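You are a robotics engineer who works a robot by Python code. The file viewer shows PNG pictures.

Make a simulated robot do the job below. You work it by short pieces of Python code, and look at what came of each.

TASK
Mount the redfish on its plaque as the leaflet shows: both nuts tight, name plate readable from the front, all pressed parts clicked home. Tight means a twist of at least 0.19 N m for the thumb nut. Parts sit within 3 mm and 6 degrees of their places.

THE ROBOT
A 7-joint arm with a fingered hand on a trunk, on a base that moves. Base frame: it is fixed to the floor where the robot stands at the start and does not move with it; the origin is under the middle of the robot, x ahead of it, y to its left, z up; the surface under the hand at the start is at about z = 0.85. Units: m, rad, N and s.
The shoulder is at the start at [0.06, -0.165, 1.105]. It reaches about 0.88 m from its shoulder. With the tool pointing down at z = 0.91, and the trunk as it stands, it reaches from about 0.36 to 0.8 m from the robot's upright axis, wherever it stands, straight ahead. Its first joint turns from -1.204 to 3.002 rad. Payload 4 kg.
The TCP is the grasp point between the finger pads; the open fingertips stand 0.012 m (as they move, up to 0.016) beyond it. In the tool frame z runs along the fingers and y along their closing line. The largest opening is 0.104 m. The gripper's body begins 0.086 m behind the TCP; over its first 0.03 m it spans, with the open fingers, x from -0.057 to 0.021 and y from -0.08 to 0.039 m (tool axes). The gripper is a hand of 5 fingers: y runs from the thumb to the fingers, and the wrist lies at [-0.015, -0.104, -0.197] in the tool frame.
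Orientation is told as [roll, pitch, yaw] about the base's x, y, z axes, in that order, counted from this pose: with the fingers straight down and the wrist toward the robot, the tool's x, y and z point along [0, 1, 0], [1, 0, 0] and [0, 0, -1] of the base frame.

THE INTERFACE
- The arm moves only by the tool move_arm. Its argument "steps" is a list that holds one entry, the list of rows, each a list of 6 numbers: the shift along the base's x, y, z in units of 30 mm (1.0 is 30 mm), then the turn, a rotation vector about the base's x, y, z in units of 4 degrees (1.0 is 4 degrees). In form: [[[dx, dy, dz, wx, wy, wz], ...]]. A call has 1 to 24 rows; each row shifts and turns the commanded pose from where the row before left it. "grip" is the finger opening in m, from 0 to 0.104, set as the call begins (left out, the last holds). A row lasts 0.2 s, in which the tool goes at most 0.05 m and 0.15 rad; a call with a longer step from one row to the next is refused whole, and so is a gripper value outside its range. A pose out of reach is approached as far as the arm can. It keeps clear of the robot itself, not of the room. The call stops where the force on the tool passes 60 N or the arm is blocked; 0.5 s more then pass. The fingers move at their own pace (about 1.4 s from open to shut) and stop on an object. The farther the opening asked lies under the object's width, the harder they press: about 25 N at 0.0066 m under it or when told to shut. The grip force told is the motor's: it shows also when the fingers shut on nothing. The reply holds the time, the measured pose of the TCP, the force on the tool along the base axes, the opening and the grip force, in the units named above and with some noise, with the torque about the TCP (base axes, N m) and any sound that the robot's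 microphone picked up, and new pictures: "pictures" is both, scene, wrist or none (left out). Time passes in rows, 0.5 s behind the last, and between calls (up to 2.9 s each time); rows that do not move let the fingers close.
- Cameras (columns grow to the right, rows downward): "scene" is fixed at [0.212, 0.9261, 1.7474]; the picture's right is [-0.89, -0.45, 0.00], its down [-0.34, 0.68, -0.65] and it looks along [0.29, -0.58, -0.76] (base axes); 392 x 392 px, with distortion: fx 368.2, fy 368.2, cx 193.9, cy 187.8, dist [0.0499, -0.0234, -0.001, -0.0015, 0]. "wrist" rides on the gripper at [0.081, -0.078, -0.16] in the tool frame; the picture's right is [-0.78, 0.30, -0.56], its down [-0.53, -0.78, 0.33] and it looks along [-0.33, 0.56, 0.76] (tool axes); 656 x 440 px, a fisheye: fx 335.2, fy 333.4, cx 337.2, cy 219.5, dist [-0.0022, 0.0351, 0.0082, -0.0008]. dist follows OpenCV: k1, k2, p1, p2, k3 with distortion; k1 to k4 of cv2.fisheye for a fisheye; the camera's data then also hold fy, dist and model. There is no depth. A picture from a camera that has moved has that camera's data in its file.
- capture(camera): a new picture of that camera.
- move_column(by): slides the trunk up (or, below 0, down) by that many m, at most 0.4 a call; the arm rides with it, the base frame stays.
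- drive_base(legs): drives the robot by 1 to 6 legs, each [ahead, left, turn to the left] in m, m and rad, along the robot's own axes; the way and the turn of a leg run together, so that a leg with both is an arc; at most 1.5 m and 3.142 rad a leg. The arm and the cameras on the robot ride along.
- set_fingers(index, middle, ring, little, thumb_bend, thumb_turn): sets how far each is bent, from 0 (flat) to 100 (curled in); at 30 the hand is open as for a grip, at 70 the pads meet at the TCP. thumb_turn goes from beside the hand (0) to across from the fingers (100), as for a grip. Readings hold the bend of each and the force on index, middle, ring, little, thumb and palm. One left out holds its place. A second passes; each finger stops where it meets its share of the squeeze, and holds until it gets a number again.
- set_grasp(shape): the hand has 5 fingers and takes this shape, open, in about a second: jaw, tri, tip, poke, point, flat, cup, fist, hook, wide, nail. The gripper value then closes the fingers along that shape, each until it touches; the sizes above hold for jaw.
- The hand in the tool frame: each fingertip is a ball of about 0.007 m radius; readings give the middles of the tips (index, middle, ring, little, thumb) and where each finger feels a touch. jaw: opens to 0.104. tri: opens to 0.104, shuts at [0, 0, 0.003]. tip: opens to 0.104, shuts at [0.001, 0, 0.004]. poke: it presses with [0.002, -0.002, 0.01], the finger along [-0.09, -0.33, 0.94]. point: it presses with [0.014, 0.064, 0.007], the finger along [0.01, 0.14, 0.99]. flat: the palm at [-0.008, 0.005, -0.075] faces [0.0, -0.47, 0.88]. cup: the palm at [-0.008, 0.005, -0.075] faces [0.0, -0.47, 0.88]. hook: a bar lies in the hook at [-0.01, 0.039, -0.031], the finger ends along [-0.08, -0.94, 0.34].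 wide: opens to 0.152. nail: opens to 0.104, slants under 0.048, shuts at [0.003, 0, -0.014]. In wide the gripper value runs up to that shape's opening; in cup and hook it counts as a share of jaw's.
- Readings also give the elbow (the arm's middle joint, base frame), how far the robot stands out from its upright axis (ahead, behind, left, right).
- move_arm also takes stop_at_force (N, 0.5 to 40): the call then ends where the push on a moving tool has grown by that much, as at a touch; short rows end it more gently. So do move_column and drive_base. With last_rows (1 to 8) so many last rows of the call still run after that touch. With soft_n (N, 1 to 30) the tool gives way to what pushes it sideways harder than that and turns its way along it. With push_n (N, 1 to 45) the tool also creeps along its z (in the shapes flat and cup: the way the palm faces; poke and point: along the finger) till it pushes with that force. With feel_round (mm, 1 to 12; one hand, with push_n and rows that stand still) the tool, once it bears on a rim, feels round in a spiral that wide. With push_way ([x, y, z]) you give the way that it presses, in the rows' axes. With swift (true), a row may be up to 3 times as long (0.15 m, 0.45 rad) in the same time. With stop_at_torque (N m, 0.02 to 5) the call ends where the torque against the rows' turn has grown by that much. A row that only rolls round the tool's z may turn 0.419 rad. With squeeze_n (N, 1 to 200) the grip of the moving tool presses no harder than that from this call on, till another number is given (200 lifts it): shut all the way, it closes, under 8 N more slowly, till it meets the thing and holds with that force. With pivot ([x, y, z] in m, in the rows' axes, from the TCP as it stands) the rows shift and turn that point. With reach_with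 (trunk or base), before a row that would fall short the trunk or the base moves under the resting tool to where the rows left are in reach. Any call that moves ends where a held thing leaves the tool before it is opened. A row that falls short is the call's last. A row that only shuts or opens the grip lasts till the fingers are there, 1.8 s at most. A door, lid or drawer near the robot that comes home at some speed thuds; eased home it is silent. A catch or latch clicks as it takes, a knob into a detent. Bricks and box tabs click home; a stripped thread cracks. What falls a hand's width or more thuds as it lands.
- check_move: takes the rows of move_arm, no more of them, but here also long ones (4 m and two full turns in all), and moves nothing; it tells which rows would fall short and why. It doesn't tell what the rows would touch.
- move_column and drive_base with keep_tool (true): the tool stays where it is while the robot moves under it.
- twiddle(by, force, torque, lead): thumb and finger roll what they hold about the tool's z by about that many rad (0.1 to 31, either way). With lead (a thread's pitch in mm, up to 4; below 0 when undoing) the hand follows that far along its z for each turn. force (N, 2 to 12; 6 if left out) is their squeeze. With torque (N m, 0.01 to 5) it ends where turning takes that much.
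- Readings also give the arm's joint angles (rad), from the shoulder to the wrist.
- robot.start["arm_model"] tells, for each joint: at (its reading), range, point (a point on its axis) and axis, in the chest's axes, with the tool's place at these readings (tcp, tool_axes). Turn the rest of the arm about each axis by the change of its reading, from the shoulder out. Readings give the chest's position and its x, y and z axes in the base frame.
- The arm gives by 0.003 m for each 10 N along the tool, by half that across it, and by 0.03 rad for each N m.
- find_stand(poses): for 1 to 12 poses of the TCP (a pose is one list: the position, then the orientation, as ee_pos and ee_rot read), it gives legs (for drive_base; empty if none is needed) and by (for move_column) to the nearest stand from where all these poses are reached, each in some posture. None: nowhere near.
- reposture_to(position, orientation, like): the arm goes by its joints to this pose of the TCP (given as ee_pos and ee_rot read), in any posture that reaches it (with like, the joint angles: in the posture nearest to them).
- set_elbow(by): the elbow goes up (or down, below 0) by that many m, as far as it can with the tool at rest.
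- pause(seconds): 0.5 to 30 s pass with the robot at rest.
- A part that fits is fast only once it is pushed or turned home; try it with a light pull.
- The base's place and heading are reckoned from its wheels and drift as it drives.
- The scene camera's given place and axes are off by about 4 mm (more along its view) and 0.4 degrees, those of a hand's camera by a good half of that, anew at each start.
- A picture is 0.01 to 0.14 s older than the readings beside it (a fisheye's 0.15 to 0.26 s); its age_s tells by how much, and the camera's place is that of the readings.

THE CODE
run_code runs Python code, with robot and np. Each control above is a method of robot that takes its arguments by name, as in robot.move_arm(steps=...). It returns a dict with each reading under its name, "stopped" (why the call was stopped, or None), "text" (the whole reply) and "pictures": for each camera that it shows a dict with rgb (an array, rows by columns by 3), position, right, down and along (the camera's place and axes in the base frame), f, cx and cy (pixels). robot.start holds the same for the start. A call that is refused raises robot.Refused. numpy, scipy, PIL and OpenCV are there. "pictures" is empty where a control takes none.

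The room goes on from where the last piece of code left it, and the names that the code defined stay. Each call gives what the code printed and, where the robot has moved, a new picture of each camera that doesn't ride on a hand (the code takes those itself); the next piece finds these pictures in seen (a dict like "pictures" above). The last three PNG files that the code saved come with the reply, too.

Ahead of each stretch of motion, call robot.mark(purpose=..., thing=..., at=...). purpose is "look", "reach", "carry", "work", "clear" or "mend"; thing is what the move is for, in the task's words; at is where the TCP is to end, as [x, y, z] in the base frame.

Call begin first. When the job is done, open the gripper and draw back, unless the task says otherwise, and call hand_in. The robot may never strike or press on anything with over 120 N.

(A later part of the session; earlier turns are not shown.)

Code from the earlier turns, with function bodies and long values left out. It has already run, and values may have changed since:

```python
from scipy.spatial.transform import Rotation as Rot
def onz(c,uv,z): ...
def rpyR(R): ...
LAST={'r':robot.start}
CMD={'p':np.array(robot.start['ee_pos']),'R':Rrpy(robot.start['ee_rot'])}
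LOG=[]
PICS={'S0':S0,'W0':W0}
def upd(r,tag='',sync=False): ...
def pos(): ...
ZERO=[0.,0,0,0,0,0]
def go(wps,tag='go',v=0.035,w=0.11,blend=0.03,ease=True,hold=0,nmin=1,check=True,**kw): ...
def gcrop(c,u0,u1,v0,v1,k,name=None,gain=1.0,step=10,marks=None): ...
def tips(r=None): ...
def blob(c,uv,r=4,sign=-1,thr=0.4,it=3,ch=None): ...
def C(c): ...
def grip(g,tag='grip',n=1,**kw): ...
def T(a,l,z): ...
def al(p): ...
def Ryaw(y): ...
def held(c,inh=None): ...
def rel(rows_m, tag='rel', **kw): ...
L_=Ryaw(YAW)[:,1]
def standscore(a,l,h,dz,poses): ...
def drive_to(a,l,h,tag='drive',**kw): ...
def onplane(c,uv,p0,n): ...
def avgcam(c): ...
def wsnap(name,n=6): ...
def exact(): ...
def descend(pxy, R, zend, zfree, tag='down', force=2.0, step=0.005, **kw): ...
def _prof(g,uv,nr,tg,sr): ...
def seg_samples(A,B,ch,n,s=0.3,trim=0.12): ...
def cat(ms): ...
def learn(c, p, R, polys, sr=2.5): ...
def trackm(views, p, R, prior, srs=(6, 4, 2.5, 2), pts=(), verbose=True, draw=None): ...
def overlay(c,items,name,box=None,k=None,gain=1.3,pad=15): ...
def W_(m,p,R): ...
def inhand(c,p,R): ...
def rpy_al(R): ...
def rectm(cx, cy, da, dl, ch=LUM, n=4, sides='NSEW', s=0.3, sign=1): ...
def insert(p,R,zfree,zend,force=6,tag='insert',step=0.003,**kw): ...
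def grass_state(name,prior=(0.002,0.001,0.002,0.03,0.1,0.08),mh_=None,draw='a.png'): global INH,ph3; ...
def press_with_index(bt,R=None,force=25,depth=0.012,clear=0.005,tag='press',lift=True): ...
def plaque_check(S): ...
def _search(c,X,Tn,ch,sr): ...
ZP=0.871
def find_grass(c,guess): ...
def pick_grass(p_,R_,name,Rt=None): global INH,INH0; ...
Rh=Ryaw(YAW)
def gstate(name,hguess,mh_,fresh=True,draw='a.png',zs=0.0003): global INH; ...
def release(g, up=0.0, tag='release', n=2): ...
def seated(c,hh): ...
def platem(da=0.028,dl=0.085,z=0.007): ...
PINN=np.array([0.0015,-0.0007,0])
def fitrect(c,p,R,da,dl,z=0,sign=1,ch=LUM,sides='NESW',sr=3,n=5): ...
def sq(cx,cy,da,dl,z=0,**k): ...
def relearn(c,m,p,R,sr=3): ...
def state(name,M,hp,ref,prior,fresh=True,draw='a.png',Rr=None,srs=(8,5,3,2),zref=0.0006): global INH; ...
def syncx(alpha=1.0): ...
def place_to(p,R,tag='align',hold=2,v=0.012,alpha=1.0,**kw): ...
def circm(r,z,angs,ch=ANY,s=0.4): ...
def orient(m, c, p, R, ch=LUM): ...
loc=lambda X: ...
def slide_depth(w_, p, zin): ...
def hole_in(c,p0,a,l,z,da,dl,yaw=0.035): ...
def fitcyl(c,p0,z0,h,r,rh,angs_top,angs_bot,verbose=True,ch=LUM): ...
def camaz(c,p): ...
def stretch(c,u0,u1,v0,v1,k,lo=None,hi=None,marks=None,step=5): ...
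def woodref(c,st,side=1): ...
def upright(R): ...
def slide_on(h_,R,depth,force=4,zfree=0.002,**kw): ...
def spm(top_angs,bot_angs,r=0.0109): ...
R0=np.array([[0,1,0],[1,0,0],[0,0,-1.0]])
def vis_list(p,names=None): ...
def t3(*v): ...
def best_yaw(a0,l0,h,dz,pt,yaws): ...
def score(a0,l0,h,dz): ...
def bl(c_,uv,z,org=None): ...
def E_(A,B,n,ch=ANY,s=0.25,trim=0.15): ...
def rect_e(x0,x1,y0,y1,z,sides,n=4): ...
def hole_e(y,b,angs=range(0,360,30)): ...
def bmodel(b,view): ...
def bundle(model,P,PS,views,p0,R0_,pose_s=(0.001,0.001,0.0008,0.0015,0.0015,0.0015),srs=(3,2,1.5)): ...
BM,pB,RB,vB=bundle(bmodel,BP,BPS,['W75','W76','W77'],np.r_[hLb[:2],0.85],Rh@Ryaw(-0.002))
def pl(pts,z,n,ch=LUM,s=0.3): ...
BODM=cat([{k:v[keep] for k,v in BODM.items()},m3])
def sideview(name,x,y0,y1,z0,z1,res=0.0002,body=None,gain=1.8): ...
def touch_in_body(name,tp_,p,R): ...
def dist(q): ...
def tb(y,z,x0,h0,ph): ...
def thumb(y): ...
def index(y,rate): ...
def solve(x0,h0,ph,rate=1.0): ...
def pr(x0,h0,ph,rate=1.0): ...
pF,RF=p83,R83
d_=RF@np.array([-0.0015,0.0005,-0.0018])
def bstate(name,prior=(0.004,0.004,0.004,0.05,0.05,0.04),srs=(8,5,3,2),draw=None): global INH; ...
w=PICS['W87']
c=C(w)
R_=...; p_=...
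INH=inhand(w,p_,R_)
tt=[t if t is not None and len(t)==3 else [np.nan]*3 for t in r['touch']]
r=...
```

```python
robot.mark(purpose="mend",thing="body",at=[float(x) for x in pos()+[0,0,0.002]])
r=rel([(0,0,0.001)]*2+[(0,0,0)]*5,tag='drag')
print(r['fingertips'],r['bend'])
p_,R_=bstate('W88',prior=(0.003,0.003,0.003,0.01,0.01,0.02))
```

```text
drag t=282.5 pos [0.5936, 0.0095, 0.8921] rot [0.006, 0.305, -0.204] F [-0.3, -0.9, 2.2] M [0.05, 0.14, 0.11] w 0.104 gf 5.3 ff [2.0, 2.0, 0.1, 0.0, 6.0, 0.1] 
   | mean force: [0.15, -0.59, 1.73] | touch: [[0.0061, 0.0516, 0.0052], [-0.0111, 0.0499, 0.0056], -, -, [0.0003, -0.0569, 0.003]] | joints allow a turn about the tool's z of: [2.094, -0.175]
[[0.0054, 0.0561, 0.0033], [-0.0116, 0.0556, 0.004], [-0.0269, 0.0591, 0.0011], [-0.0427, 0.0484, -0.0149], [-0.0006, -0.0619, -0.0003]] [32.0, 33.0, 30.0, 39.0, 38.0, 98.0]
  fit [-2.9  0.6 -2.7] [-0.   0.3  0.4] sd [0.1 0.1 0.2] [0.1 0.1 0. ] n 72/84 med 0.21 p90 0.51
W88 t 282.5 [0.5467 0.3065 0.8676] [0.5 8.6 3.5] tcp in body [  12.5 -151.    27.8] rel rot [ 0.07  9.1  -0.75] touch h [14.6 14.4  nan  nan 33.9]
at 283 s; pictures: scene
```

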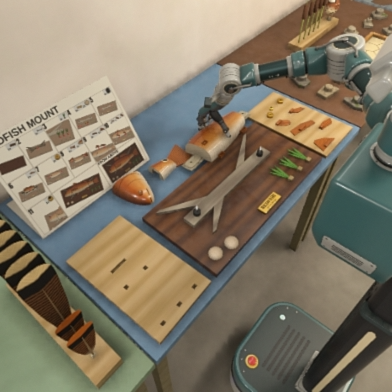

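```python
for tag,r in LOG:
    if r.get('shape')=='nail':
        print(tag,r['t'],'z',r['ee_pos'][2],'w',r['gripper_width'],'gf',r['finger_force'],'F',r['ft_force'],np.round(np.array(r['fingertips'])[[0,4]]*1e3,1).tolist(),[None if (t is None or len(t)!=3) else np.round(np.array(t)*1e3,1).tolist() for t in np.array(r.get('touch',[None]*5),dtype=object)[[0,4]]])
r=[r for tag,r in LOG if r.get('shape')=='nail'][3]; print(r['fingertips'])
print(PINN)
```

```text
nail 143.1 z 0.9343 w 0.104 gf 0.1 F [0.2, -0.1, -0.6] [[0.1, 57.8, 2.1], [0.2, -59.7, 1.7]] [None, None]
go 147.1 z 0.9077 w 0.0404 gf 0.0 F [0.5, -0.1, -0.1] [[2.2, 26.5, -13.6], [0.9, -27.8, -15.2]] [None, None]
down 150.7 z 0.8588 w 0.0408 gf 0.0 F [0.9, 0.6, 1.8] [[2.2, 26.5, -13.6], [0.9, -27.8, -15.2]] [[4.7, 24.2, -6.6], None]
pinch 153.2 z 0.8584 w 0.0232 gf 5.7 F [-1.2, 0.5, 2.9] [[1.7, 18.5, -14.8], [2.0, -20.6, -14.9]] [[1.4, 12.8, -10.1], [0.8, -14.3, -11.9]]
lift 154.7 z 0.8924 w 0.0227 gf 5.7 F [-0.1, -0.6, -0.5] [[1.8, 18.1, -12.3], [2.0, -20.6, -14.9]] [[0.1, 12.8, -12.0], [0.9, -15.2, -13.3]]
go 158.6 z 0.8989 w 0.0229 gf 7.1 F [0.6, -0.8, -0.3] [[2.4, 18.4, -14.7], [2.1, -20.5, -15.1]] [[0.0, 13.2, -12.0], [1.1, -15.4, -12.5]]
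align 159.9 z 0.876 w 0.0229 gf 6.5 F [1.2, -0.8, -0.5] [[2.4, 18.4, -14.7], [2.1, -20.5, -15.1]] [[-0.2, 13.0, -10.7], [-0.4, -14.7, -11.6]]
align 160.8 z 0.8738 w 0.0229 gf 6.0 F [-0.2, 0.1, 0.1] [[2.4, 18.4, -14.7], [2.1, -20.5, -15.1]] [[-0.1, 13.0, -11.1], [0.1, -14.7, -11.9]]
insert 162.8 z 0.8699 w 0.0237 gf 6.4 F [-0.7, -0.4, 1.4] [[2.4, 18.4, -14.7], [2.1, -20.5, -15.1]] [[1.6, 13.1, -13.0], [2.9, -14.6, -15.0]]
ease 164.5 z 0.8703 w 0.0231 gf 9.2 F [0.9, 0.3, 1.5] [[2.4, 18.4, -14.7], [2.1, -20.5, -15.1]] [[1.3, 14.9, -12.7], [2.1, -14.5, -14.6]]
feel 169.3 z 0.8633 w 0.022 gf 15.2 F [-1.6, 0.1, 2.3] [[4.4, 17.8, -13.9], [3.2, -19.8, -14.7]] [[2.1, 12.3, -11.0], [2.9, -14.7, -13.8]]
release 171.1 z 0.8649 w 0.0354 gf 0.0 F [0.3, 1.0, -0.2] [[2.0, 25.0, -13.4], [2.2, -28.1, -15.1]] [None, None]
up 172.1 z 0.8827 w 0.0354 gf 0.1 F [-0.6, -0.5, -0.1] [[2.0, 25.0, -13.4], [2.2, -28.1, -15.1]] [None, None]
press 176.8 z 0.8714 w 0.0001 gf 15.1 F [-1.2, -1.0, 5.2] [[4.1, 3.4, -13.4], [2.2, -7.8, -15.7]] [None, None]
go 180.2 z 0.89 w 0.0458 gf 0.0 F [-0.2, -0.4, 0.2] [[1.1, 29.3, -13.0], [0.0, -30.5, -14.2]] [None, None]
down 183.1 z 0.8578 w 0.045 gf 0.1 F [-0.5, 0.0, 1.1] [[1.1, 30.6, -14.0], [1.4, -30.9, -13.7]] [[5.1, 26.7, -6.4], None]
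pinch 185.6 z 0.857 w 0.0319 gf 7.5 F [-0.4, -1.6, 4.0] [[1.7, 23.3, -13.5], [0.7, -25.5, -15.0]] [[2.0, 17.6, -10.5], [3.3, -20.1, -9.3]]
lift 187.1 z 0.9005 w 0.0316 gf 6.6 F [-0.5, 0.0, -0.4] [[1.7, 23.3, -13.5], [0.2, -25.7, -13.4]] [[2.7, 17.8, -11.4], [2.6, -19.7, -9.8]]
go 190.6 z 0.9032 w 0.0316 gf 7.1 F [-1.0, 0.0, 0.4] [[2.2, 21.9, -13.7], [0.2, -25.7, -13.4]] [[2.7, 17.9, -11.0], [2.7, -20.3, -9.6]]
align 192.0 z 0.8756 w 0.0315 gf 7.2 F [-0.8, -0.8, -0.6] [[2.2, 21.9, -13.7], [0.2, -25.7, -13.4]] [[1.8, 17.9, -10.7], [2.9, -20.7, -9.1]]
insert 194.4 z 0.8624 w 0.0308 gf 13.7 F [-1.5, -0.4, 2.4] [[2.0, 22.0, -13.2], [1.3, -24.4, -13.8]] [[2.2, 18.8, -9.0], [3.3, -19.7, -9.0]]
release 195.5 z 0.8666 w 0.0496 gf 0.0 F [0.5, -0.2, -0.4] [[0.7, 30.7, -12.8], [0.0, -32.4, -14.5]] [None, None]
go 198.7 z 0.8915 w 0.0473 gf 0.1 F [0.5, 0.4, -0.1] [[1.1, 31.0, -14.0], [0.0, -30.8, -14.2]] [None, None]
down 201.5 z 0.8583 w 0.0468 gf 0.1 F [0.1, 0.3, 2.3] [[1.1, 31.0, -14.0], [0.9, -30.7, -15.5]] [None, [-2.6, -26.0, -6.9]]
pinch 204.0 z 0.8573 w 0.0329 gf 7.0 F [-0.7, 1.5, 3.6] [[1.9, 23.2, -13.9], [2.3, -25.2, -15.2]] [[3.4, 19.4, -11.4], [3.3, -18.4, -11.7]]
lift 205.1 z 0.8759 w 0.0326 gf 6.9 F [0.9, 0.0, 0.7] [[1.9, 23.2, -13.9], [2.3, -25.2, -15.2]] [[2.2, 19.9, -12.4], [2.6, -19.3, -10.6]]
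go 208.0 z 0.9055 w 0.0326 gf 7.4 F [0.4, -0.3, -0.9] [[1.9, 23.2, -13.9], [2.3, -25.2, -15.2]] [[1.7, 19.4, -12.7], [3.3, -18.8, -11.7]]
align 209.4 z 0.8738 w 0.0326 gf 7.0 F [-0.1, -0.2, -0.4] [[1.9, 23.2, -13.9], [2.3, -25.2, -15.2]] [[1.7, 18.5, -12.1], [2.6, -19.0, -11.1]]
insert 211.9 z 0.8643 w 0.0317 gf 13.0 F [-1.0, 2.6, 2.5] [[1.9, 22.3, -14.3], [2.3, -25.2, -15.2]] [[1.8, 18.3, -9.9], [3.1, -20.1, -9.9]]
release 212.9 z 0.8644 w 0.0472 gf 0.0 F [0.1, 0.9, -0.2] [[0.4, 29.8, -13.9], [-0.1, -31.9, -13.7]] [None, None]
lift 214.2 z 0.9237 w 0.048 gf 0.1 F [0.8, -0.2, 0.2] [[0.4, 29.8, -13.9], [1.0, -30.8, -14.2]] [None, None]
[[0.0017, 0.0185, -0.0148], [-0.0094, -0.0027, -0.0579], [-0.0259, -0.0052, -0.0648], [-0.0364, -0.006, -0.0705], [0.002, -0.0206, -0.0149]]
[ 0.0015 -0.0007  0.    ]
at 283 s; pictures: none, as the robot has not moved
```

```python
pF,RF=p_,R_
Rt=RF@Ryaw(np.radians(3))@Rot.from_euler('y',np.radians(1.5)).as_matrix()@R0
pg=pF+RF@np.array([0.005,-0.1355,0.0105])
TP=np.array([[0.006,0.0766,-0.009],[-0.011,0.0595,0.0035],[-0.027,0.057,0.001],[0,-0.065,-0.002]])
print(al(pg)); print(al(TP@Rt.T+pg)); print(((TP@Rt.T+pg-pF)@RF).round(4))
robot.mark(purpose="mend",thing="body",at=[float(x) for x in pg])
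grip(0.141,n=2)
w=wsnap('W89'); c=C(w)
pF,RF=trackm([(c,BODM)],pF,RF,(0.003,0.003,0.002,0.01,0.02,0.02),srs=(6,4,2)); print(al(pF),rpy_al(RF))
Rt=RF@Ryaw(np.radians(3))@Rot.from_euler('y',np.radians(1.5)).as_matrix()@R0
pg=pF+RF@np.array([0.005,-0.1355,0.0105])
syncx(1.0)
go([(pg+[0,0,0.003],Rt),(pg,Rt)],tag='reset',v=0.008,w=0.04,blend=0.003,hold=2,stop_at_force=4)
w=wsnap('W90'); c=C(w)
p_,R_=trackm([(c,BODM)],pF,RF,(0.003,0.003,0.002,0.01,0.01,0.01),srs=(6,4,2)); print(al(p_),rpy_al(R_)); INH=inhand(w,p_,R_)
print(touch_in_body('W90',np.r_[[[0,0,0]],TP],p_,R_).round(4)); print(LAST['r']['bend'])
overlay(c,[W_(BODM,p_,R_)],'a.png',box=(0,656,0,440))
```

```text
[0.5612 0.1716 0.8762]
[[0.6371 0.1861 0.8718]
 [0.6201 0.1673 0.8622]
 [0.6198 0.1511 0.8649]
 [0.498  0.1643 0.8894]]
[[ 0.0814 -0.1255  0.0175]
 [ 0.0649 -0.1434  0.0054]
 [ 0.0633 -0.1595  0.008 ]
 [-0.0598 -0.1389  0.0142]]
grip t=284.1 pos [0.5945, 0.0096, 0.8905] rot [0.003, 0.301, -0.204] F [-0.3, 0.7, -0.3] M [-0.04, 0.01, -0.01] w 0.1426 gf 0.0 ff [0.0, 0.1, 0.0, 0.0, 0.0, 0.0] 
   | mean force: [0.08, -0.39, 1.0] | joints allow a turn about the tool's z of: [2.094, -0.175]
  fit [ 0.6  0.7 -0.1] [-0.1 -0.  -0.1] sd [0.1 0.1 0.2] [0.1 0.1 0. ] n 74/84 med 0.25 p90 0.56
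[0.5473 0.3072 0.8675] [0.4 8.5 3.4]
reset t=285.9 pos [0.5871, 0.0274, 0.876] rot [0.011, 0.172, -0.139] F [0.2, -0.5, 0.5] M [-0.02, 0.03, -0.01] w 0.1427 gf 0.0 ff [0.0, 0.0, 0.0, 0.0, 0.0, 0.0] 
   | mean force: [0.19, -0.09, -0.16] | joints allow a turn about the tool's z of: [2.443, -0.349]
   err [ 0.2 -0.1 -0.2] [-0.2  -0.1  -0.02]
  fit [-0.  -1.1 -2.1] [-0.1 -0.8  0.4] sd [0.1 0.  0.1] [0.1 0.1 0. ] n 82/84 med 0.15 p90 0.56
[0.547  0.3061 0.8654] [0.3 7.7 3.8]
[[ 0.0042 -0.135   0.0116]
 [ 0.0807 -0.1255  0.0175]
 [ 0.0639 -0.1433  0.0057]
 [ 0.0622 -0.1594  0.0083]
 [-0.0606 -0.1379  0.0162]]
[19.0, 19.0, 17.0, 7.0, 0.0, 100.0]
at 286 s; pictures: scene, a.png
```

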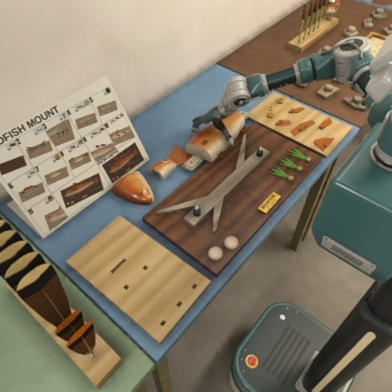

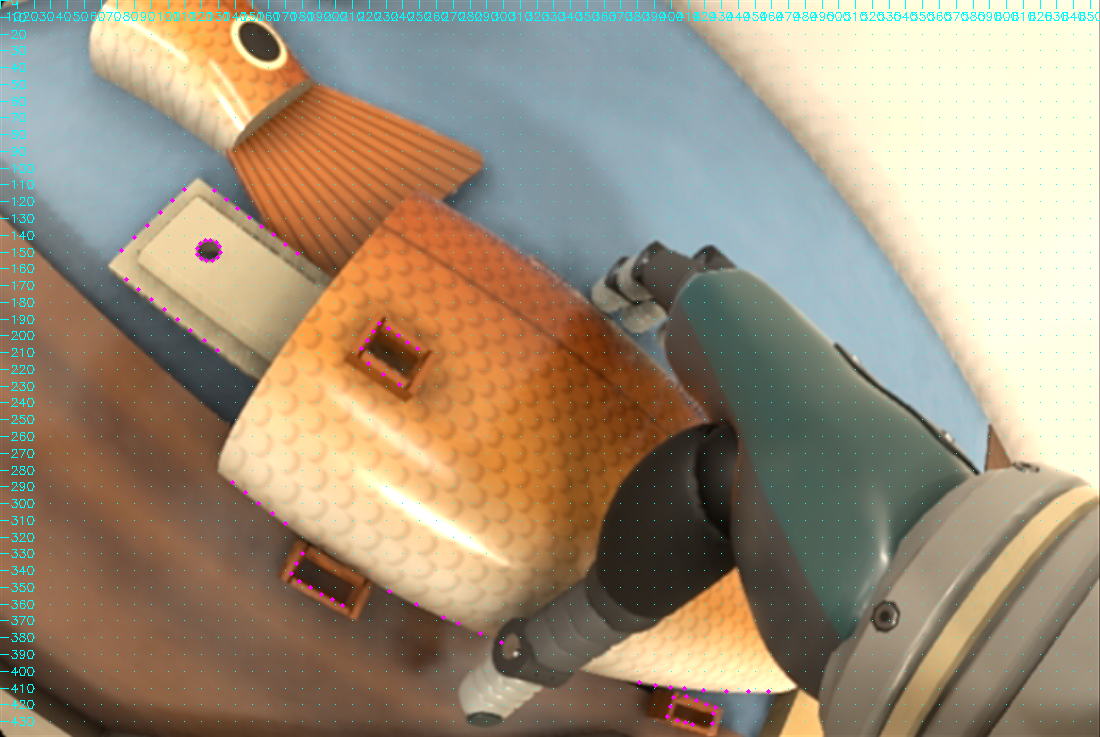

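```python
rel([np.r_[RF@np.array([0.0005,0,-0.003]),0,0,0]],tag='sink',squeeze_n=20)
r=upd(robot.set_fingers(middle=48,ring=48,thumb_bend=48),'fingers')
print(r['fingertips'],r['bend'])
p_,R_=bstate('W91',draw='a.png')
tt=[t if t is not None and len(t)==3 else [np.nan]*3 for t in r.get('touch',[None]*5)]
print(touch_in_body('W91',tt,p_,R_).round(4)); print(touch_in_body('W91',r['fingertips'],p_,R_).round(4))
```

```text
sink t=287.0 pos [0.5882, 0.0271, 0.8729] rot [0.012, 0.171, -0.139] F [0.3, -0.5, 1.2] M [0.02, -0.06, 0.0] w 0.1424 gf 0.1 ff [1.0, 0.1, 0.1, 0.0, 0.0, 0.0] 
   | touch: [[0.0071, 0.0736, -0.0064], -, -, -, -] | joints allow a turn about the tool's z of: [2.443, -0.349]
fingers t=288.2 pos [0.5886, 0.0275, 0.8728] rot [0.01, 0.164, -0.138] F [1.2, -0.1, 3.7] M [-0.04, -0.24, 0.13] w 0.1252 gf 11.7 ff [0.7, 5.3, 6.5, 0.1, 10.5, 0.1] 
   | mean force: [0.27, 0.2, 2.97] | touch: [[0.0068, 0.0762, -0.0041], [-0.0107, 0.0616, -0.0004], [-0.0289, 0.0593, -0.0043], -, [-0.0132, -0.0537, -0.0108]]
[[0.0066, 0.0777, -0.01], [-0.0115, 0.066, -0.0018], [-0.029, 0.0628, -0.0052], [-0.0437, 0.0733, -0.0323], [-0.0156, -0.0603, -0.0014]] [18.0, 27.0, 28.0, 7.0, 0.0, 100.0]
  fit [-3.3 -2.5  2. ] [0.1 0.6 2.8] sd [0.1 0.  0.1] [0.  0.1 0. ] n 77/84 med 0.15 p90 0.53
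W91 t 288.2 [0.5448 0.3038 0.8661] [0.8 7.9 6.7] tcp in body [   0.8 -132.6    9.8] rel rot [-0.08  1.69 -0.26] touch h [11.6  8.4 12.4  nan 22.2]
[[ 0.0771 -0.1262  0.0116]
 [ 0.0623 -0.1436  0.0084]
 [ 0.06   -0.1618  0.0124]
 [    nan     nan     nan]
 [-0.0526 -0.1456  0.0222]]
[[ 0.0788 -0.1264  0.0175]
 [ 0.0667 -0.1444  0.0097]
 [ 0.0636 -0.1619  0.0132]
 [ 0.0748 -0.1766  0.04  ]
 [-0.0595 -0.148   0.013 ]]
at 288 s; pictures: scene, a.png
```

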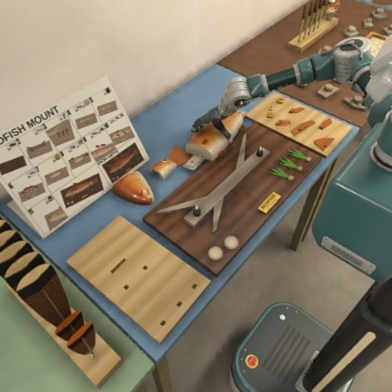

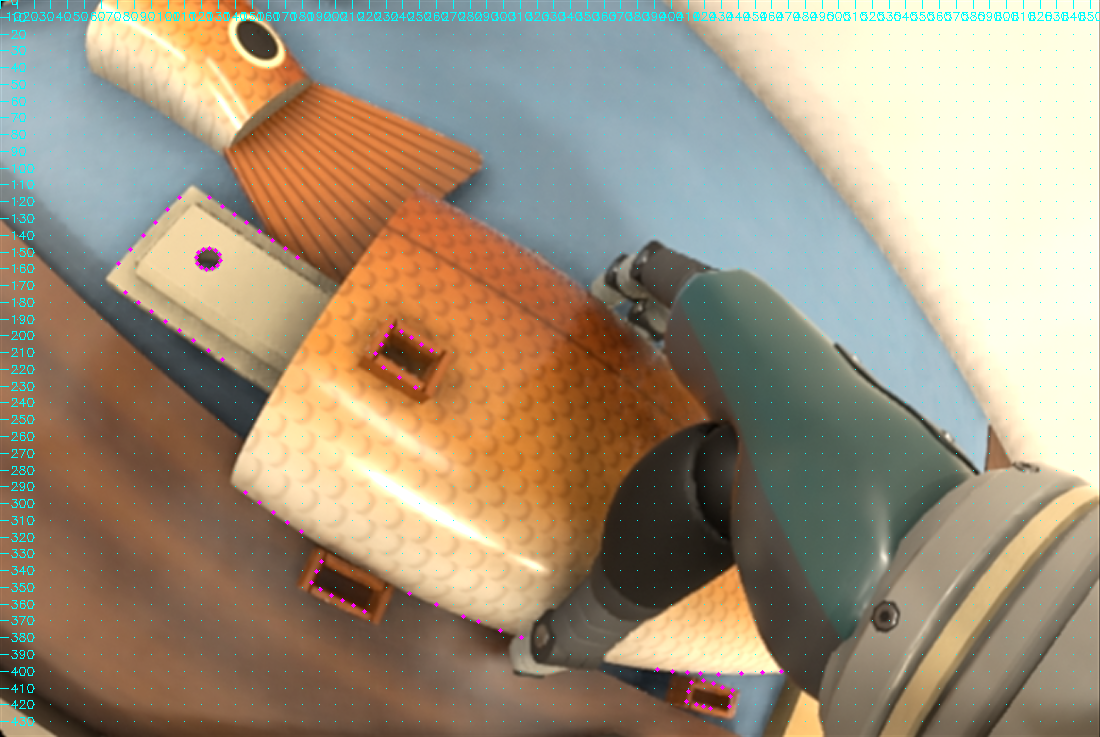

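```python
robot.move_arm(steps=[[ZERO]],squeeze_n=30)
r=upd(robot.set_fingers(index=12,middle=55,ring=55,thumb_bend=55),'fingers')
print(r['fingertips'],r['bend'])
p_,R_=bstate('W92',draw='a.png')
tt=[t if t is not None and len(t)==3 else [np.nan]*3 for t in r.get('touch',[None]*5)]
print(touch_in_body('W92',tt,p_,R_).round(4)); print(touch_in_body('W92',r['fingertips'],p_,R_).round(4))
```

```text
fingers t=289.4 pos [0.5887, 0.0276, 0.8732] rot [0.012, 0.166, -0.135] F [2.4, -1.1, 2.9] M [-0.08, -0.15, 0.11] w 0.1388 gf 4.2 ff [0.0, 2.4, 3.9, 0.0, 3.5, 0.0] 
   | mean force: [2.04, -0.72, 3.53] | touch: [-, [-0.0112, 0.0564, 0.0028], [-0.028, 0.0537, -0.0008], -, [-0.012, -0.0546, -0.02]]
[[0.0086, 0.0828, -0.0128], [-0.0115, 0.0611, 0.0019], [-0.0279, 0.0583, -0.0023], [-0.0437, 0.0733, -0.0323], [-0.017, -0.0686, -0.005]] [14.0, 29.0, 31.0, 7.0, 10.0, 100.0]
  fit [-1.8 -0.1 -0.1] [-0.   0.9 -0.6] sd [0.2 0.1 0.3] [0.1 0.3 0.1] n 40/84 med 0.47 p90 1.16
W92 t 289.4 [0.5429 0.3035 0.8665] [0.6 8.9 6.1] tcp in body [   3.9 -132.5    9.9] rel rot [-0.05  0.75  0.37] touch h [ nan  6.4 10.   nan 30.6]
[[    nan     nan     nan]
 [ 0.0603 -0.1433  0.0064]
 [ 0.0577 -0.1601  0.01  ]
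 [    nan     nan     nan]
 [-0.0504 -0.1448  0.0306]]
[[ 0.0868 -0.1233  0.0216]
 [ 0.065  -0.1436  0.0072]
 [ 0.0624 -0.16    0.0115]
 [ 0.0778 -0.1757  0.0413]
 [-0.0646 -0.1499  0.0158]]
at 289 s; pictures: scene, a.png
```

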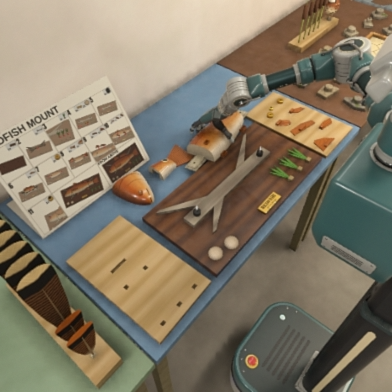

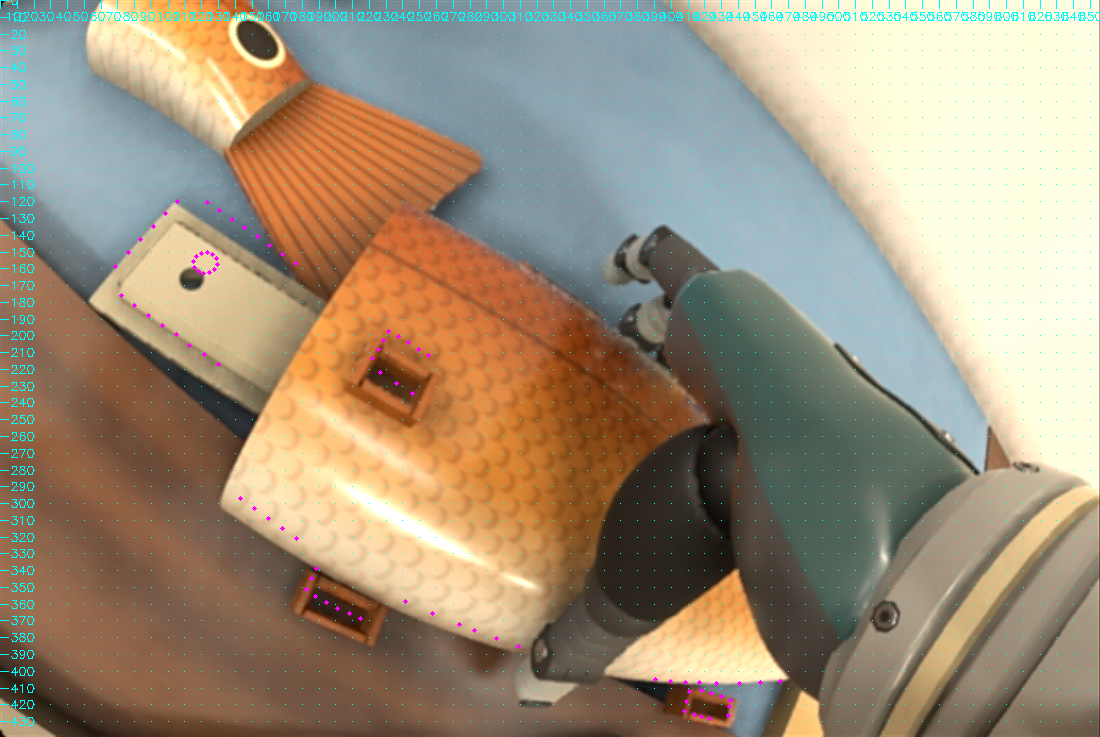

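```python
w=PICS['W92']; c=C(w)
hp=blob(w,(114,165.5),9); print(hp)
pts=[(c,np.array([0,0,BM['zt']]),hp,0.3)]
p0=onz(c,hp,0.8765)-RF[:,2]*BM['zt']
p_,R_=trackm([(c,BODM)],p0,Rh@Rot.from_euler('xyz',np.radians([0.6,8.5,7])).as_matrix(),(0.004,0.004,0.002,0.01,0.03,0.04),srs=(8,6,4,2),pts=pts); print(al(p_),rpy_al(R_))
overlay(c,[W_(BODM,p_,R_)],'a.png',box=(0,656,0,440))
pF,RF=p_,R_
def Rxy(ph,rho): return Rot.from_euler('y',np.radians(ph)).as_matrix()@Rot.from_euler('x',np.radians(rho)).as_matrix()@R0
for tag,r in LOG:
    if r.get('shape')=='tip' and tag in('go','down','release','pinch','grip','lift'): print(tag,r['gripper_width'],r['finger_force'],np.round(np.array(r['fingertips'])[[0,4]]*1e3,1).tolist())
print([r for tag,r in LOG if r.get('shape')=='tip'][3]['fingertips'])
```

```text
[113.4469 167.0723]
  fit [0.6 0.  0.1] [ 0.1 -0.   0.7] sd [0.1 0.  0.1] [0.  0.1 0. ] n 81/84 med 0.19 p90 0.82
[0.5363 0.3031 0.8668] [0.8 8.5 7.8]
go 0.0359 0.1 [[-0.1, 23.7, 4.1], [0.9, -25.4, 2.1]]
down 0.03 0.1 [[0.1, 22.2, 3.9], [0.1, -22.0, 2.4]]
grip 0.0145 0.1 [[1.0, 16.4, 3.6], [0.0, -15.8, 2.6]]
lift 0.0115 15.0 [[1.2, 13.5, 3.3], [-0.3, -14.7, 2.9]]
go 0.0115 15.2 [[1.2, 13.5, 3.3], [3.7, -14.0, 2.6]]
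down 0.0277 0.0 [[-0.1, 20.9, 4.0], [0.0, -22.4, 2.2]]
grip 0.0131 10.2 [[1.0, 11.5, 3.7], [0.5, -15.0, 2.9]]
go 0.0286 0.0 [[-0.4, 23.2, 6.3], [0.0, -22.8, 2.5]]
down 0.0326 0.0 [[0.2, 22.7, 3.9], [0.0, -22.8, 2.5]]
grip 0.0101 17.8 [[1.0, 10.9, 4.1], [-0.1, -15.2, 3.0]]
go 0.0101 18.5 [[1.0, 10.9, 4.1], [1.0, -14.5, 2.6]]
release 0.0316 0.0 [[0.1, 23.1, 4.6], [-0.2, -24.2, 3.5]]
go 0.0308 0.0 [[0.1, 23.1, 4.6], [-0.2, -24.2, 3.5]]
down 0.0311 0.1 [[0.1, 23.1, 4.6], [-0.2, -24.2, 3.5]]
grip 0.0122 17.5 [[0.4, 10.3, 4.1], [-0.4, -16.5, 2.7]]
go 0.0111 18.3 [[1.0, 11.5, 3.4], [-0.4, -15.6, 2.6]]
release 0.0185 0.1 [[0.6, 17.5, 3.3], [-0.1, -20.7, 3.0]]
lift 0.0307 0.0 [[0.1, 22.4, 4.0], [0.3, -23.6, 3.4]]
[[0.001, 0.0164, 0.0036], [-0.0084, -0.0044, -0.0465], [-0.0257, -0.0064, -0.0552], [-0.0354, -0.0081, -0.0613], [0.0, -0.0158, 0.0026]]
at 289 s; pictures: a.png
```

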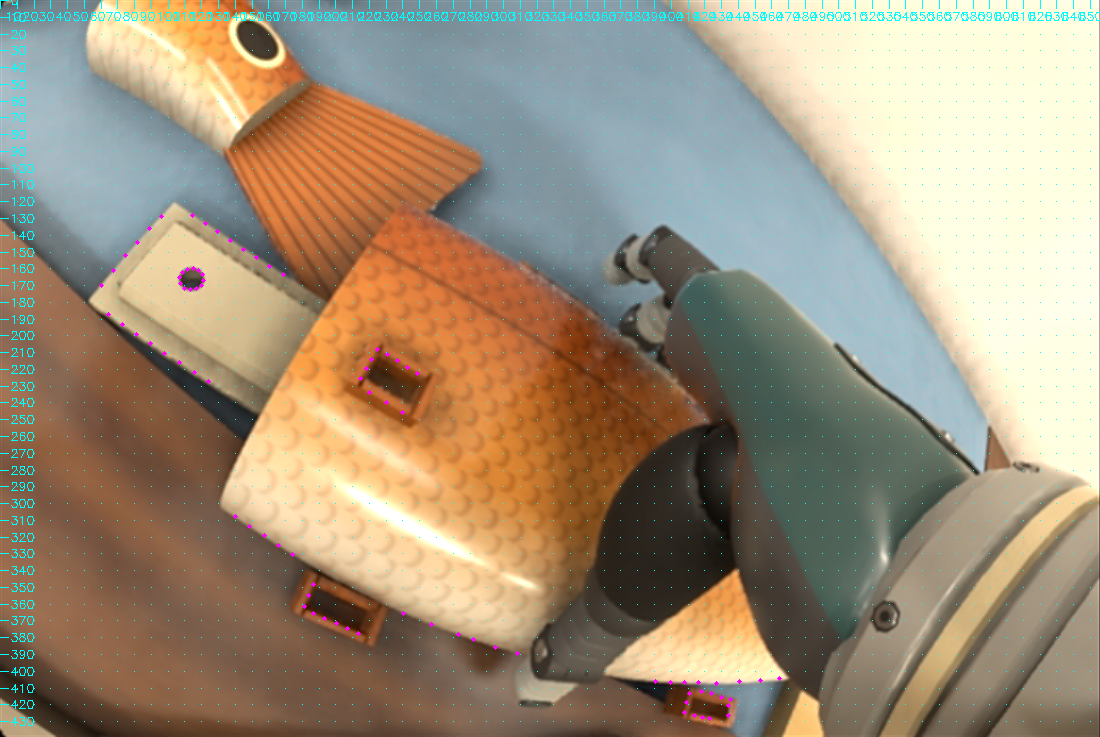

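```python
PH,RHO=13.5,-12
def tabgrasp(p,R,y,ph=PH,rho=RHO,h=0.0046):
    Rt=R@Rxy(ph,rho); return p+R@np.array([0.0035,y,h])-Rt@np.array([0.0005,-0.0008,0.0033]),Rt
pg,Rt=tabgrasp(pF,RF,0.008); print(al(pg),np.degrees(rpyR(Rt)))
robot.mark(purpose="mend",thing="body",at=[float(x) for x in pg])
grip(0.146,n=2,squeeze_n=20)
syncx(1.0); p=CMD['p'].copy(); zt_=CMD['R'][:,2]
go([(p-zt_*0.045,None),(p-zt_*0.068+0.03*L_,None)],tag='rise',v=0.025,blend=0.015)
r=upd(robot.set_grasp(shape='tip'),'tip')
go([(pg-Rt[:,2]*0.06+[0,0,0.01],Rt),(pg-Rt[:,2]*0.028,Rt)],tag='over',v=0.03,w=0.08,blend=0.02,hold=2,grip=0.045)
w=wsnap('W93'); c=C(w); print(LAST['r']['fingertips'])
gcrop(w,0,656,0,440,1.7,'a.png',gain=1.2,step=50)
gcrop(w,220,400,200,380,6,'b.png',gain=1.2,step=10,marks=None)
```

```text
[0.5413 0.3119 0.8737] [-11.121   21.9618  -6.4099]
grip t=291.2 pos [0.5867, 0.0262, 0.8714] rot [0.011, 0.171, -0.138] F [-0.4, -0.6, 0.5] M [-0.02, -0.02, 0.01] w 0.1488 gf 0.0 ff [0.0, 0.1, 0.0, 0.0, 0.2, 0.1] 
   | mean force: [0.72, -0.07, 0.91] | joints allow a turn about the tool's z of: [2.443, -0.349]
rise t=292.6 pos [0.6056, 0.0532, 0.9388] rot [0.009, 0.171, -0.138] F [0.2, 0.8, 0.5] M [0.01, -0.02, 0.03] w 0.1466 gf 0.0 ff [0.0, 0.0, 0.0, 0.0, 0.0, 0.1] 
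   | joints allow a turn about the tool's z of: [2.443, -0.349]
   err [ 0.5 -0.3  0.5] [-0.19 -0.03 -0.05]
tip t=293.5 pos [0.6056, 0.0533, 0.9388] rot [0.011, 0.171, -0.138] F [-0.5, 0.4, 0.3] M [0.01, -0.02, 0.01] w 0.104 gf 0.1 ff [0.0, 0.1, 0.0, 0.1, 0.0, 0.0] 
over t=296.0 pos [0.6155, 0.1727, 0.9011] rot [-0.19, 0.38, -0.108] F [0.2, 0.3, 0.8] M [0.02, -0.02, 0.06] w 0.043 gf 0.0 ff [0.0, 0.0, 0.0, 0.1, 0.0, 0.0] 
   | mean force: [0.11, 0.18, -0.03] | joints allow a turn about the tool's z of: [1.745, -0.524]
   err [2.9 0.7 1.9] [ 0.2  -0.21  0.13]
[[-0.0005, 0.0307, 0.0042], [-0.0092, -0.0035, -0.047], [-0.0251, -0.0067, -0.0549], [-0.036, -0.008, -0.0622], [-0.0008, -0.0297, 0.0028]]
at 296 s; pictures: scene, a.png, b.png
```

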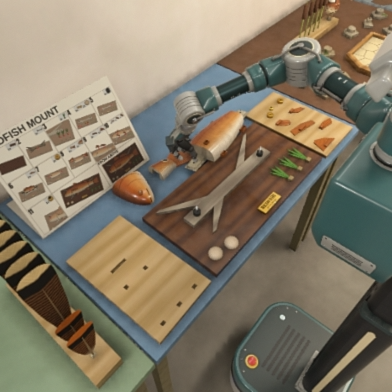

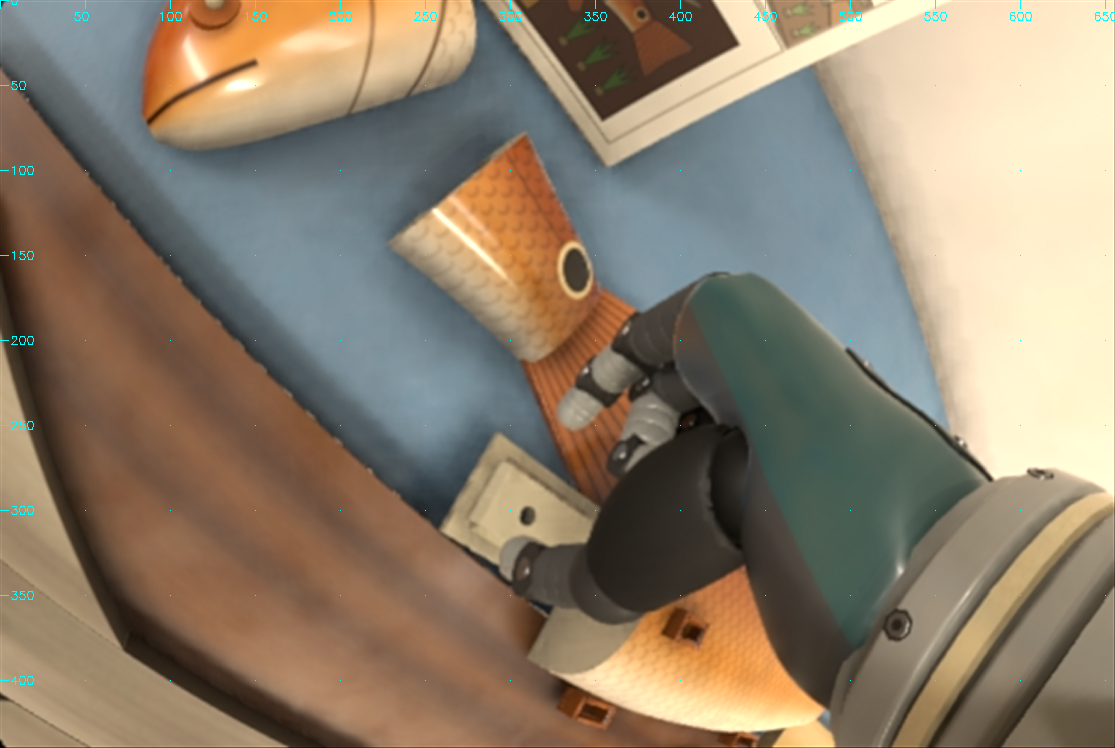

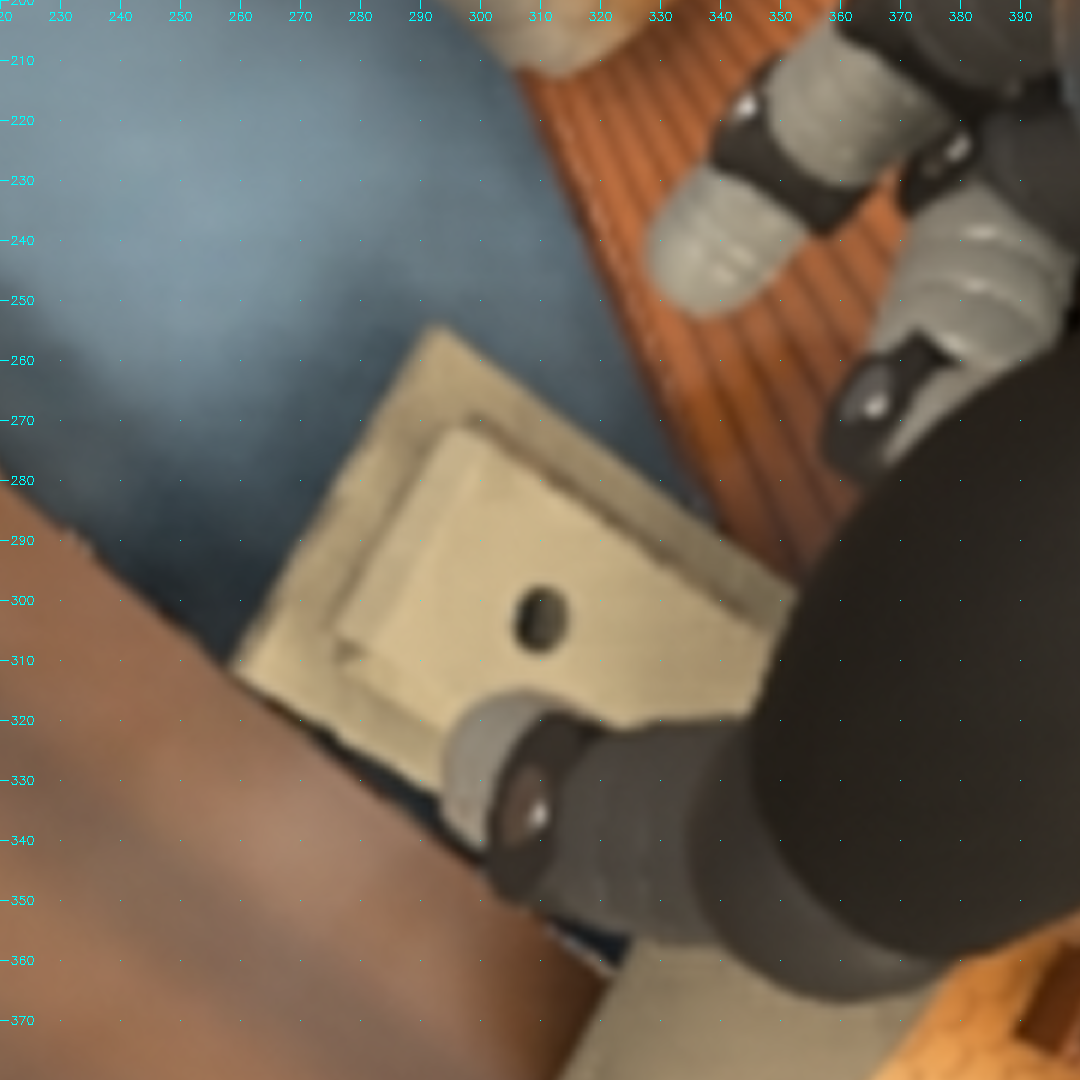

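```python
c93=C('W93'); b=BM
def tabm(b,near=-0.0,far=-0.02):
    return cat(hole_e(0,b)+[E_((b['wf'],b['yL'],b['zf']),(b['wf'],far,b['zf']),6),E_((-b['wf'],b['yL'],b['zf']),(b['wf'],b['yL'],b['zf']),6),E_((-b['wf'],b['yL'],b['zf']),(-b['wf'],near,b['zf']),4)])
def sockm(b):
    return cat([E_((b['px0']+0.0022,-0.078,b['zs']),(b['px0']+0.0022,-0.096,b['zs']),4),E_((b['px0'],-0.0741,b['zs']),(b['px1'],-0.0741,b['zs']),3),E_((b['cx0'],-0.058,b['zp']),(b['cx1'],-0.058,b['zp']),3)])
M=cat([tabm(b,0.0,-0.03),sockm(b)])
pts=[(c93,np.array([0,0,b['zt']]),blob(w,(310,303.3),8),0.3)]
p_,R_=trackm([(c93,M)],pF,RF,(0.003,0.003,0.0012,0.01,0.012,0.02),srs=(4,3,2),pts=pts); print(al(p_),rpy_al(R_))
allm=bmodel(b,'W77')
overlay(c93,[W_(M,p_,R_),W_(allm,p_,R_)],'a.png',box=(240,460,240,440))
def onb(c_,uv,p,R,z): return (onplane(c_,uv,p+R[:,2]*z,R[:,2])-p)@R
print('boss top',[onb(c93,u,p_,R_,b['zt']).round(4) for u in [(300.5,270.5),(346,305),(284.5,308)]])
print('boss foot',[onb(c93,u,p_,R_,b['zf']).round(4) for u in [(294,272),(276,305),(277,310.5),(297,322)]])
print('fin edge',[al(onz(c93,u,0.856)) for u in [(307,215),(322,253),(337,284)]])
print('plaque edge',[al(onz(c93,u,ZP)) for u in [(100,155),(220,279),(258,311)]])
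```

```text
fit [ 1.3 -0.4 -0.3] [ 0.8 -0.8 -0.3] sd [0.1 0.4 0.5] [0.4 0.4 0.1] n 32/38 med 0.19 p90 0.37
[0.5376 0.3029 0.8663] [1.6 7.7 7.4]
boss top [array([0.0144, 0.0191, 0.0098]), array([ 0.0136, -0.0285,  0.0098]), array([-0.0118,  0.0154,  0.0098])]
boss foot [array([0.0126, 0.0184, 0.0024]), array([-0.0124,  0.0176,  0.0024]), array([-0.0152,  0.0149,  0.0024]), array([-0.0147, -0.0033,  0.0024])]
fin edge [array([0.5847, 0.3383, 0.856 ]), array([0.574 , 0.3096, 0.856 ]), array([0.5659, 0.2822, 0.856 ])]
plaque edge [array([0.5145, 0.4576, 0.871 ]), array([0.5127, 0.3589, 0.871 ]), array([0.5129, 0.3258, 0.871 ])]
at 296 s; pictures: a.png
```

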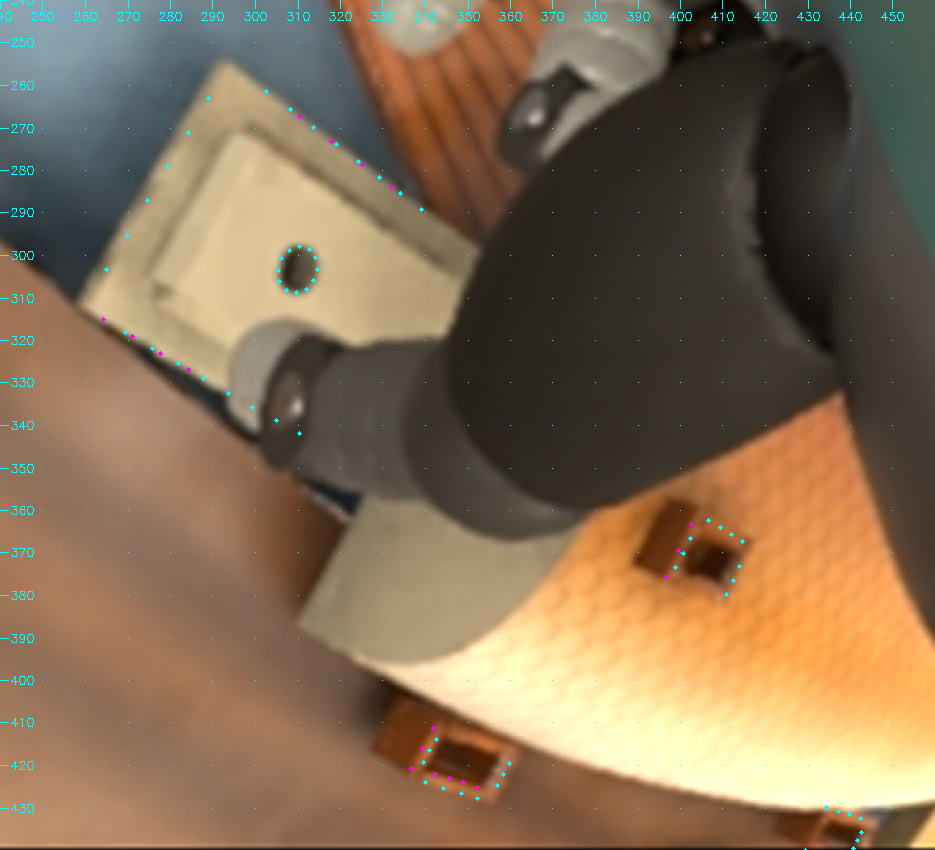

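```python
pF=p_; RF=Rh@Rot.from_euler('xyz',np.radians([1.0,8.0,7.5])).as_matrix()
pg,Rt=tabgrasp(pF,RF,0.0065,h=0.0044); pg=pg-0.0005*Rt[:,1]
syncx(0.7); d_=pg-CMD['p']; wv=Rot.from_matrix(Rt@CMD['R'].T).as_rotvec(); print(d_@Rt)
lat=d_-Rt[:,2]*(d_@Rt[:,2]); ax=d_-lat
rel([np.r_[lat/2+ax/7,wv/2]]*2+[np.r_[ax/7,0,0,0]]*5,tag='down',stop_at_force=3)
w=wsnap('W94'); c=C(w)
M=cat([tabm(b,0.016,-0.012),sockm(b)])
p_,R_=trackm([(c,M)],pF,RF,(0.003,0.003,0.0012,0.01,0.012,0.02),srs=(5,3,2)); print(al(p_),rpy_al(R_))
print(touch_in_body('W94',LAST['r']['fingertips'],p_,R_).round(4)); print(al(tips()))
overlay(c,[W_(M,p_,R_)],'a.png',box=(240,460,220,440))
```

```text
[-0.0024 -0.0003  0.0305]
down t=298.0 pos [0.6012, 0.1648, 0.8736] rot [-0.195, 0.375, -0.114] F [-0.5, -0.5, 1.6] M [0.0, -0.02, 0.0] w 0.0432 gf 0.1 ff [1.1, 0.0, 0.0, 0.0, 0.0, 0.0] 
   | touch: [[0.0024, 0.0316, 0.0118], -, -, -, -] | joints allow a turn about the tool's z of: [1.92, -0.524]
  fit [-0.8 -0.1  0.1] [ 0.7 -0.3 -0. ] sd [0.1 0.4 0.4] [0.4 0.4 0.1] n 30/38 med 0.23 p90 0.57
[0.5369 0.3027 0.8665] [1.7 7.7 7.5]
[[ 0.0308  0.0059 -0.0031]
 [ 0.0119  0.0075  0.0551]
 [ 0.0115 -0.0062  0.0668]
 [ 0.0125 -0.0152  0.0764]
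 [-0.0256  0.0046  0.0125]]
[[0.5665 0.3124 0.8591]
 [0.5556 0.3109 0.9194]
 [0.5585 0.2971 0.9307]
 [0.562  0.2882 0.9398]
 [0.5134 0.3036 0.8821]]
at 298 s; pictures: scene, a.png
```

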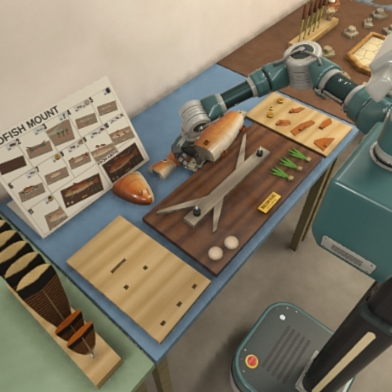

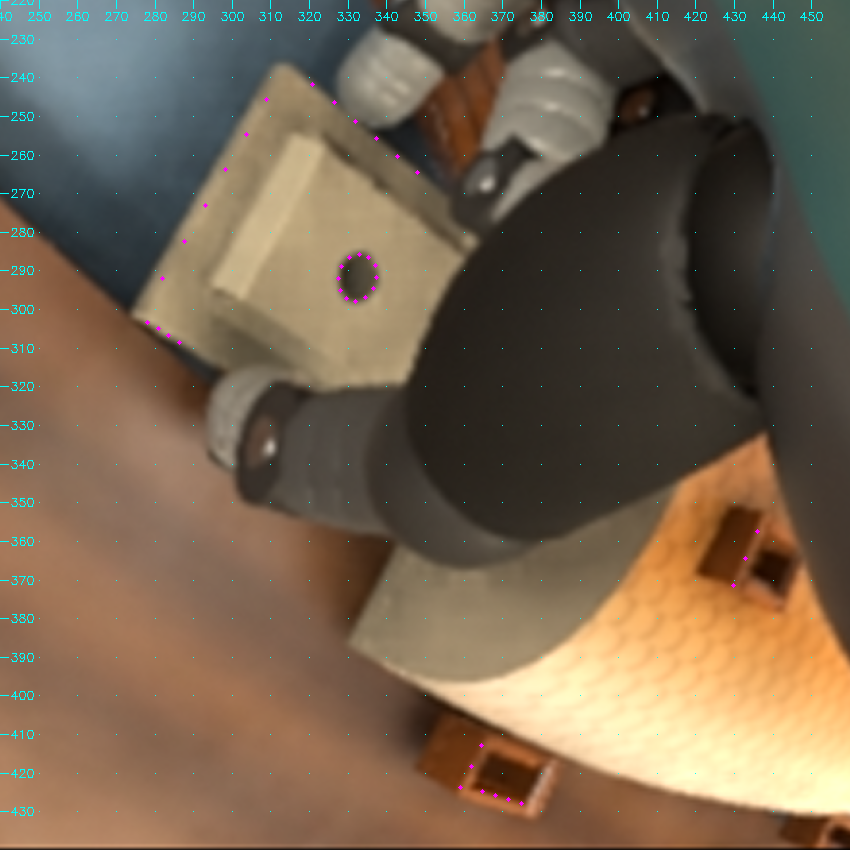

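```python
pF,RF=p_,R_
grip(0.0,squeeze_n=20,n=4)
r=LAST['r']
w=wsnap('W95'); c=C(w)
p_,R_=trackm([(c,M)],pF,RF,(0.003,0.003,0.002,0.02,0.05,0.03),srs=(6,4,3,2)); print(al(p_),rpy_al(R_)); INH=inhand(w,p_,R_)
tt=[t if t is not None and len(t)==3 else [np.nan]*3 for t in r.get('touch',[None]*5)]
print(touch_in_body('W95',tt,p_,R_).round(4)); print(touch_in_body('W95',r['fingertips'],p_,R_).round(4))
overlay(c,[W_(M,p_,R_)],'a.png',box=(240,460,220,440))
```

```text
grip t=299.6 pos [0.602, 0.1658, 0.873] rot [-0.194, 0.38, -0.11] F [0.4, 0.4, 1.0] M [0.02, 0.15, -0.01] w 0.0339 gf 8.7 ff [8.5, 0.1, 0.1, 0.0, 9.2, 0.0] 
   | mean force: [0.05, -0.03, 1.01] | touch: [[0.0001, 0.0205, 0.0009], -, -, -, [-0.0002, -0.0197, 0.005]] | joints allow a turn about the tool's z of: [1.92, -0.524]
  fit [1.2 0.  1.9] [ 1.3 -1.   0.1] sd [0.2 0.5 0.5] [0.6 0.6 0.1] n 32/38 med 0.13 p90 0.41
[0.5383 0.3029 0.8683] [2.9 6.7 7.5]
[[ 0.0228  0.0061 -0.0005]
 [    nan     nan     nan]
 [    nan     nan     nan]
 [    nan     nan     nan]
 [-0.017   0.005   0.0062]]
[[ 0.0257  0.0055 -0.0043]
 [ 0.0144  0.0108  0.0617]
 [ 0.0141 -0.0023  0.0731]
 [ 0.0161 -0.0115  0.0796]
 [-0.0196  0.0046  0.0085]]
at 300 s; pictures: scene, a.png
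```

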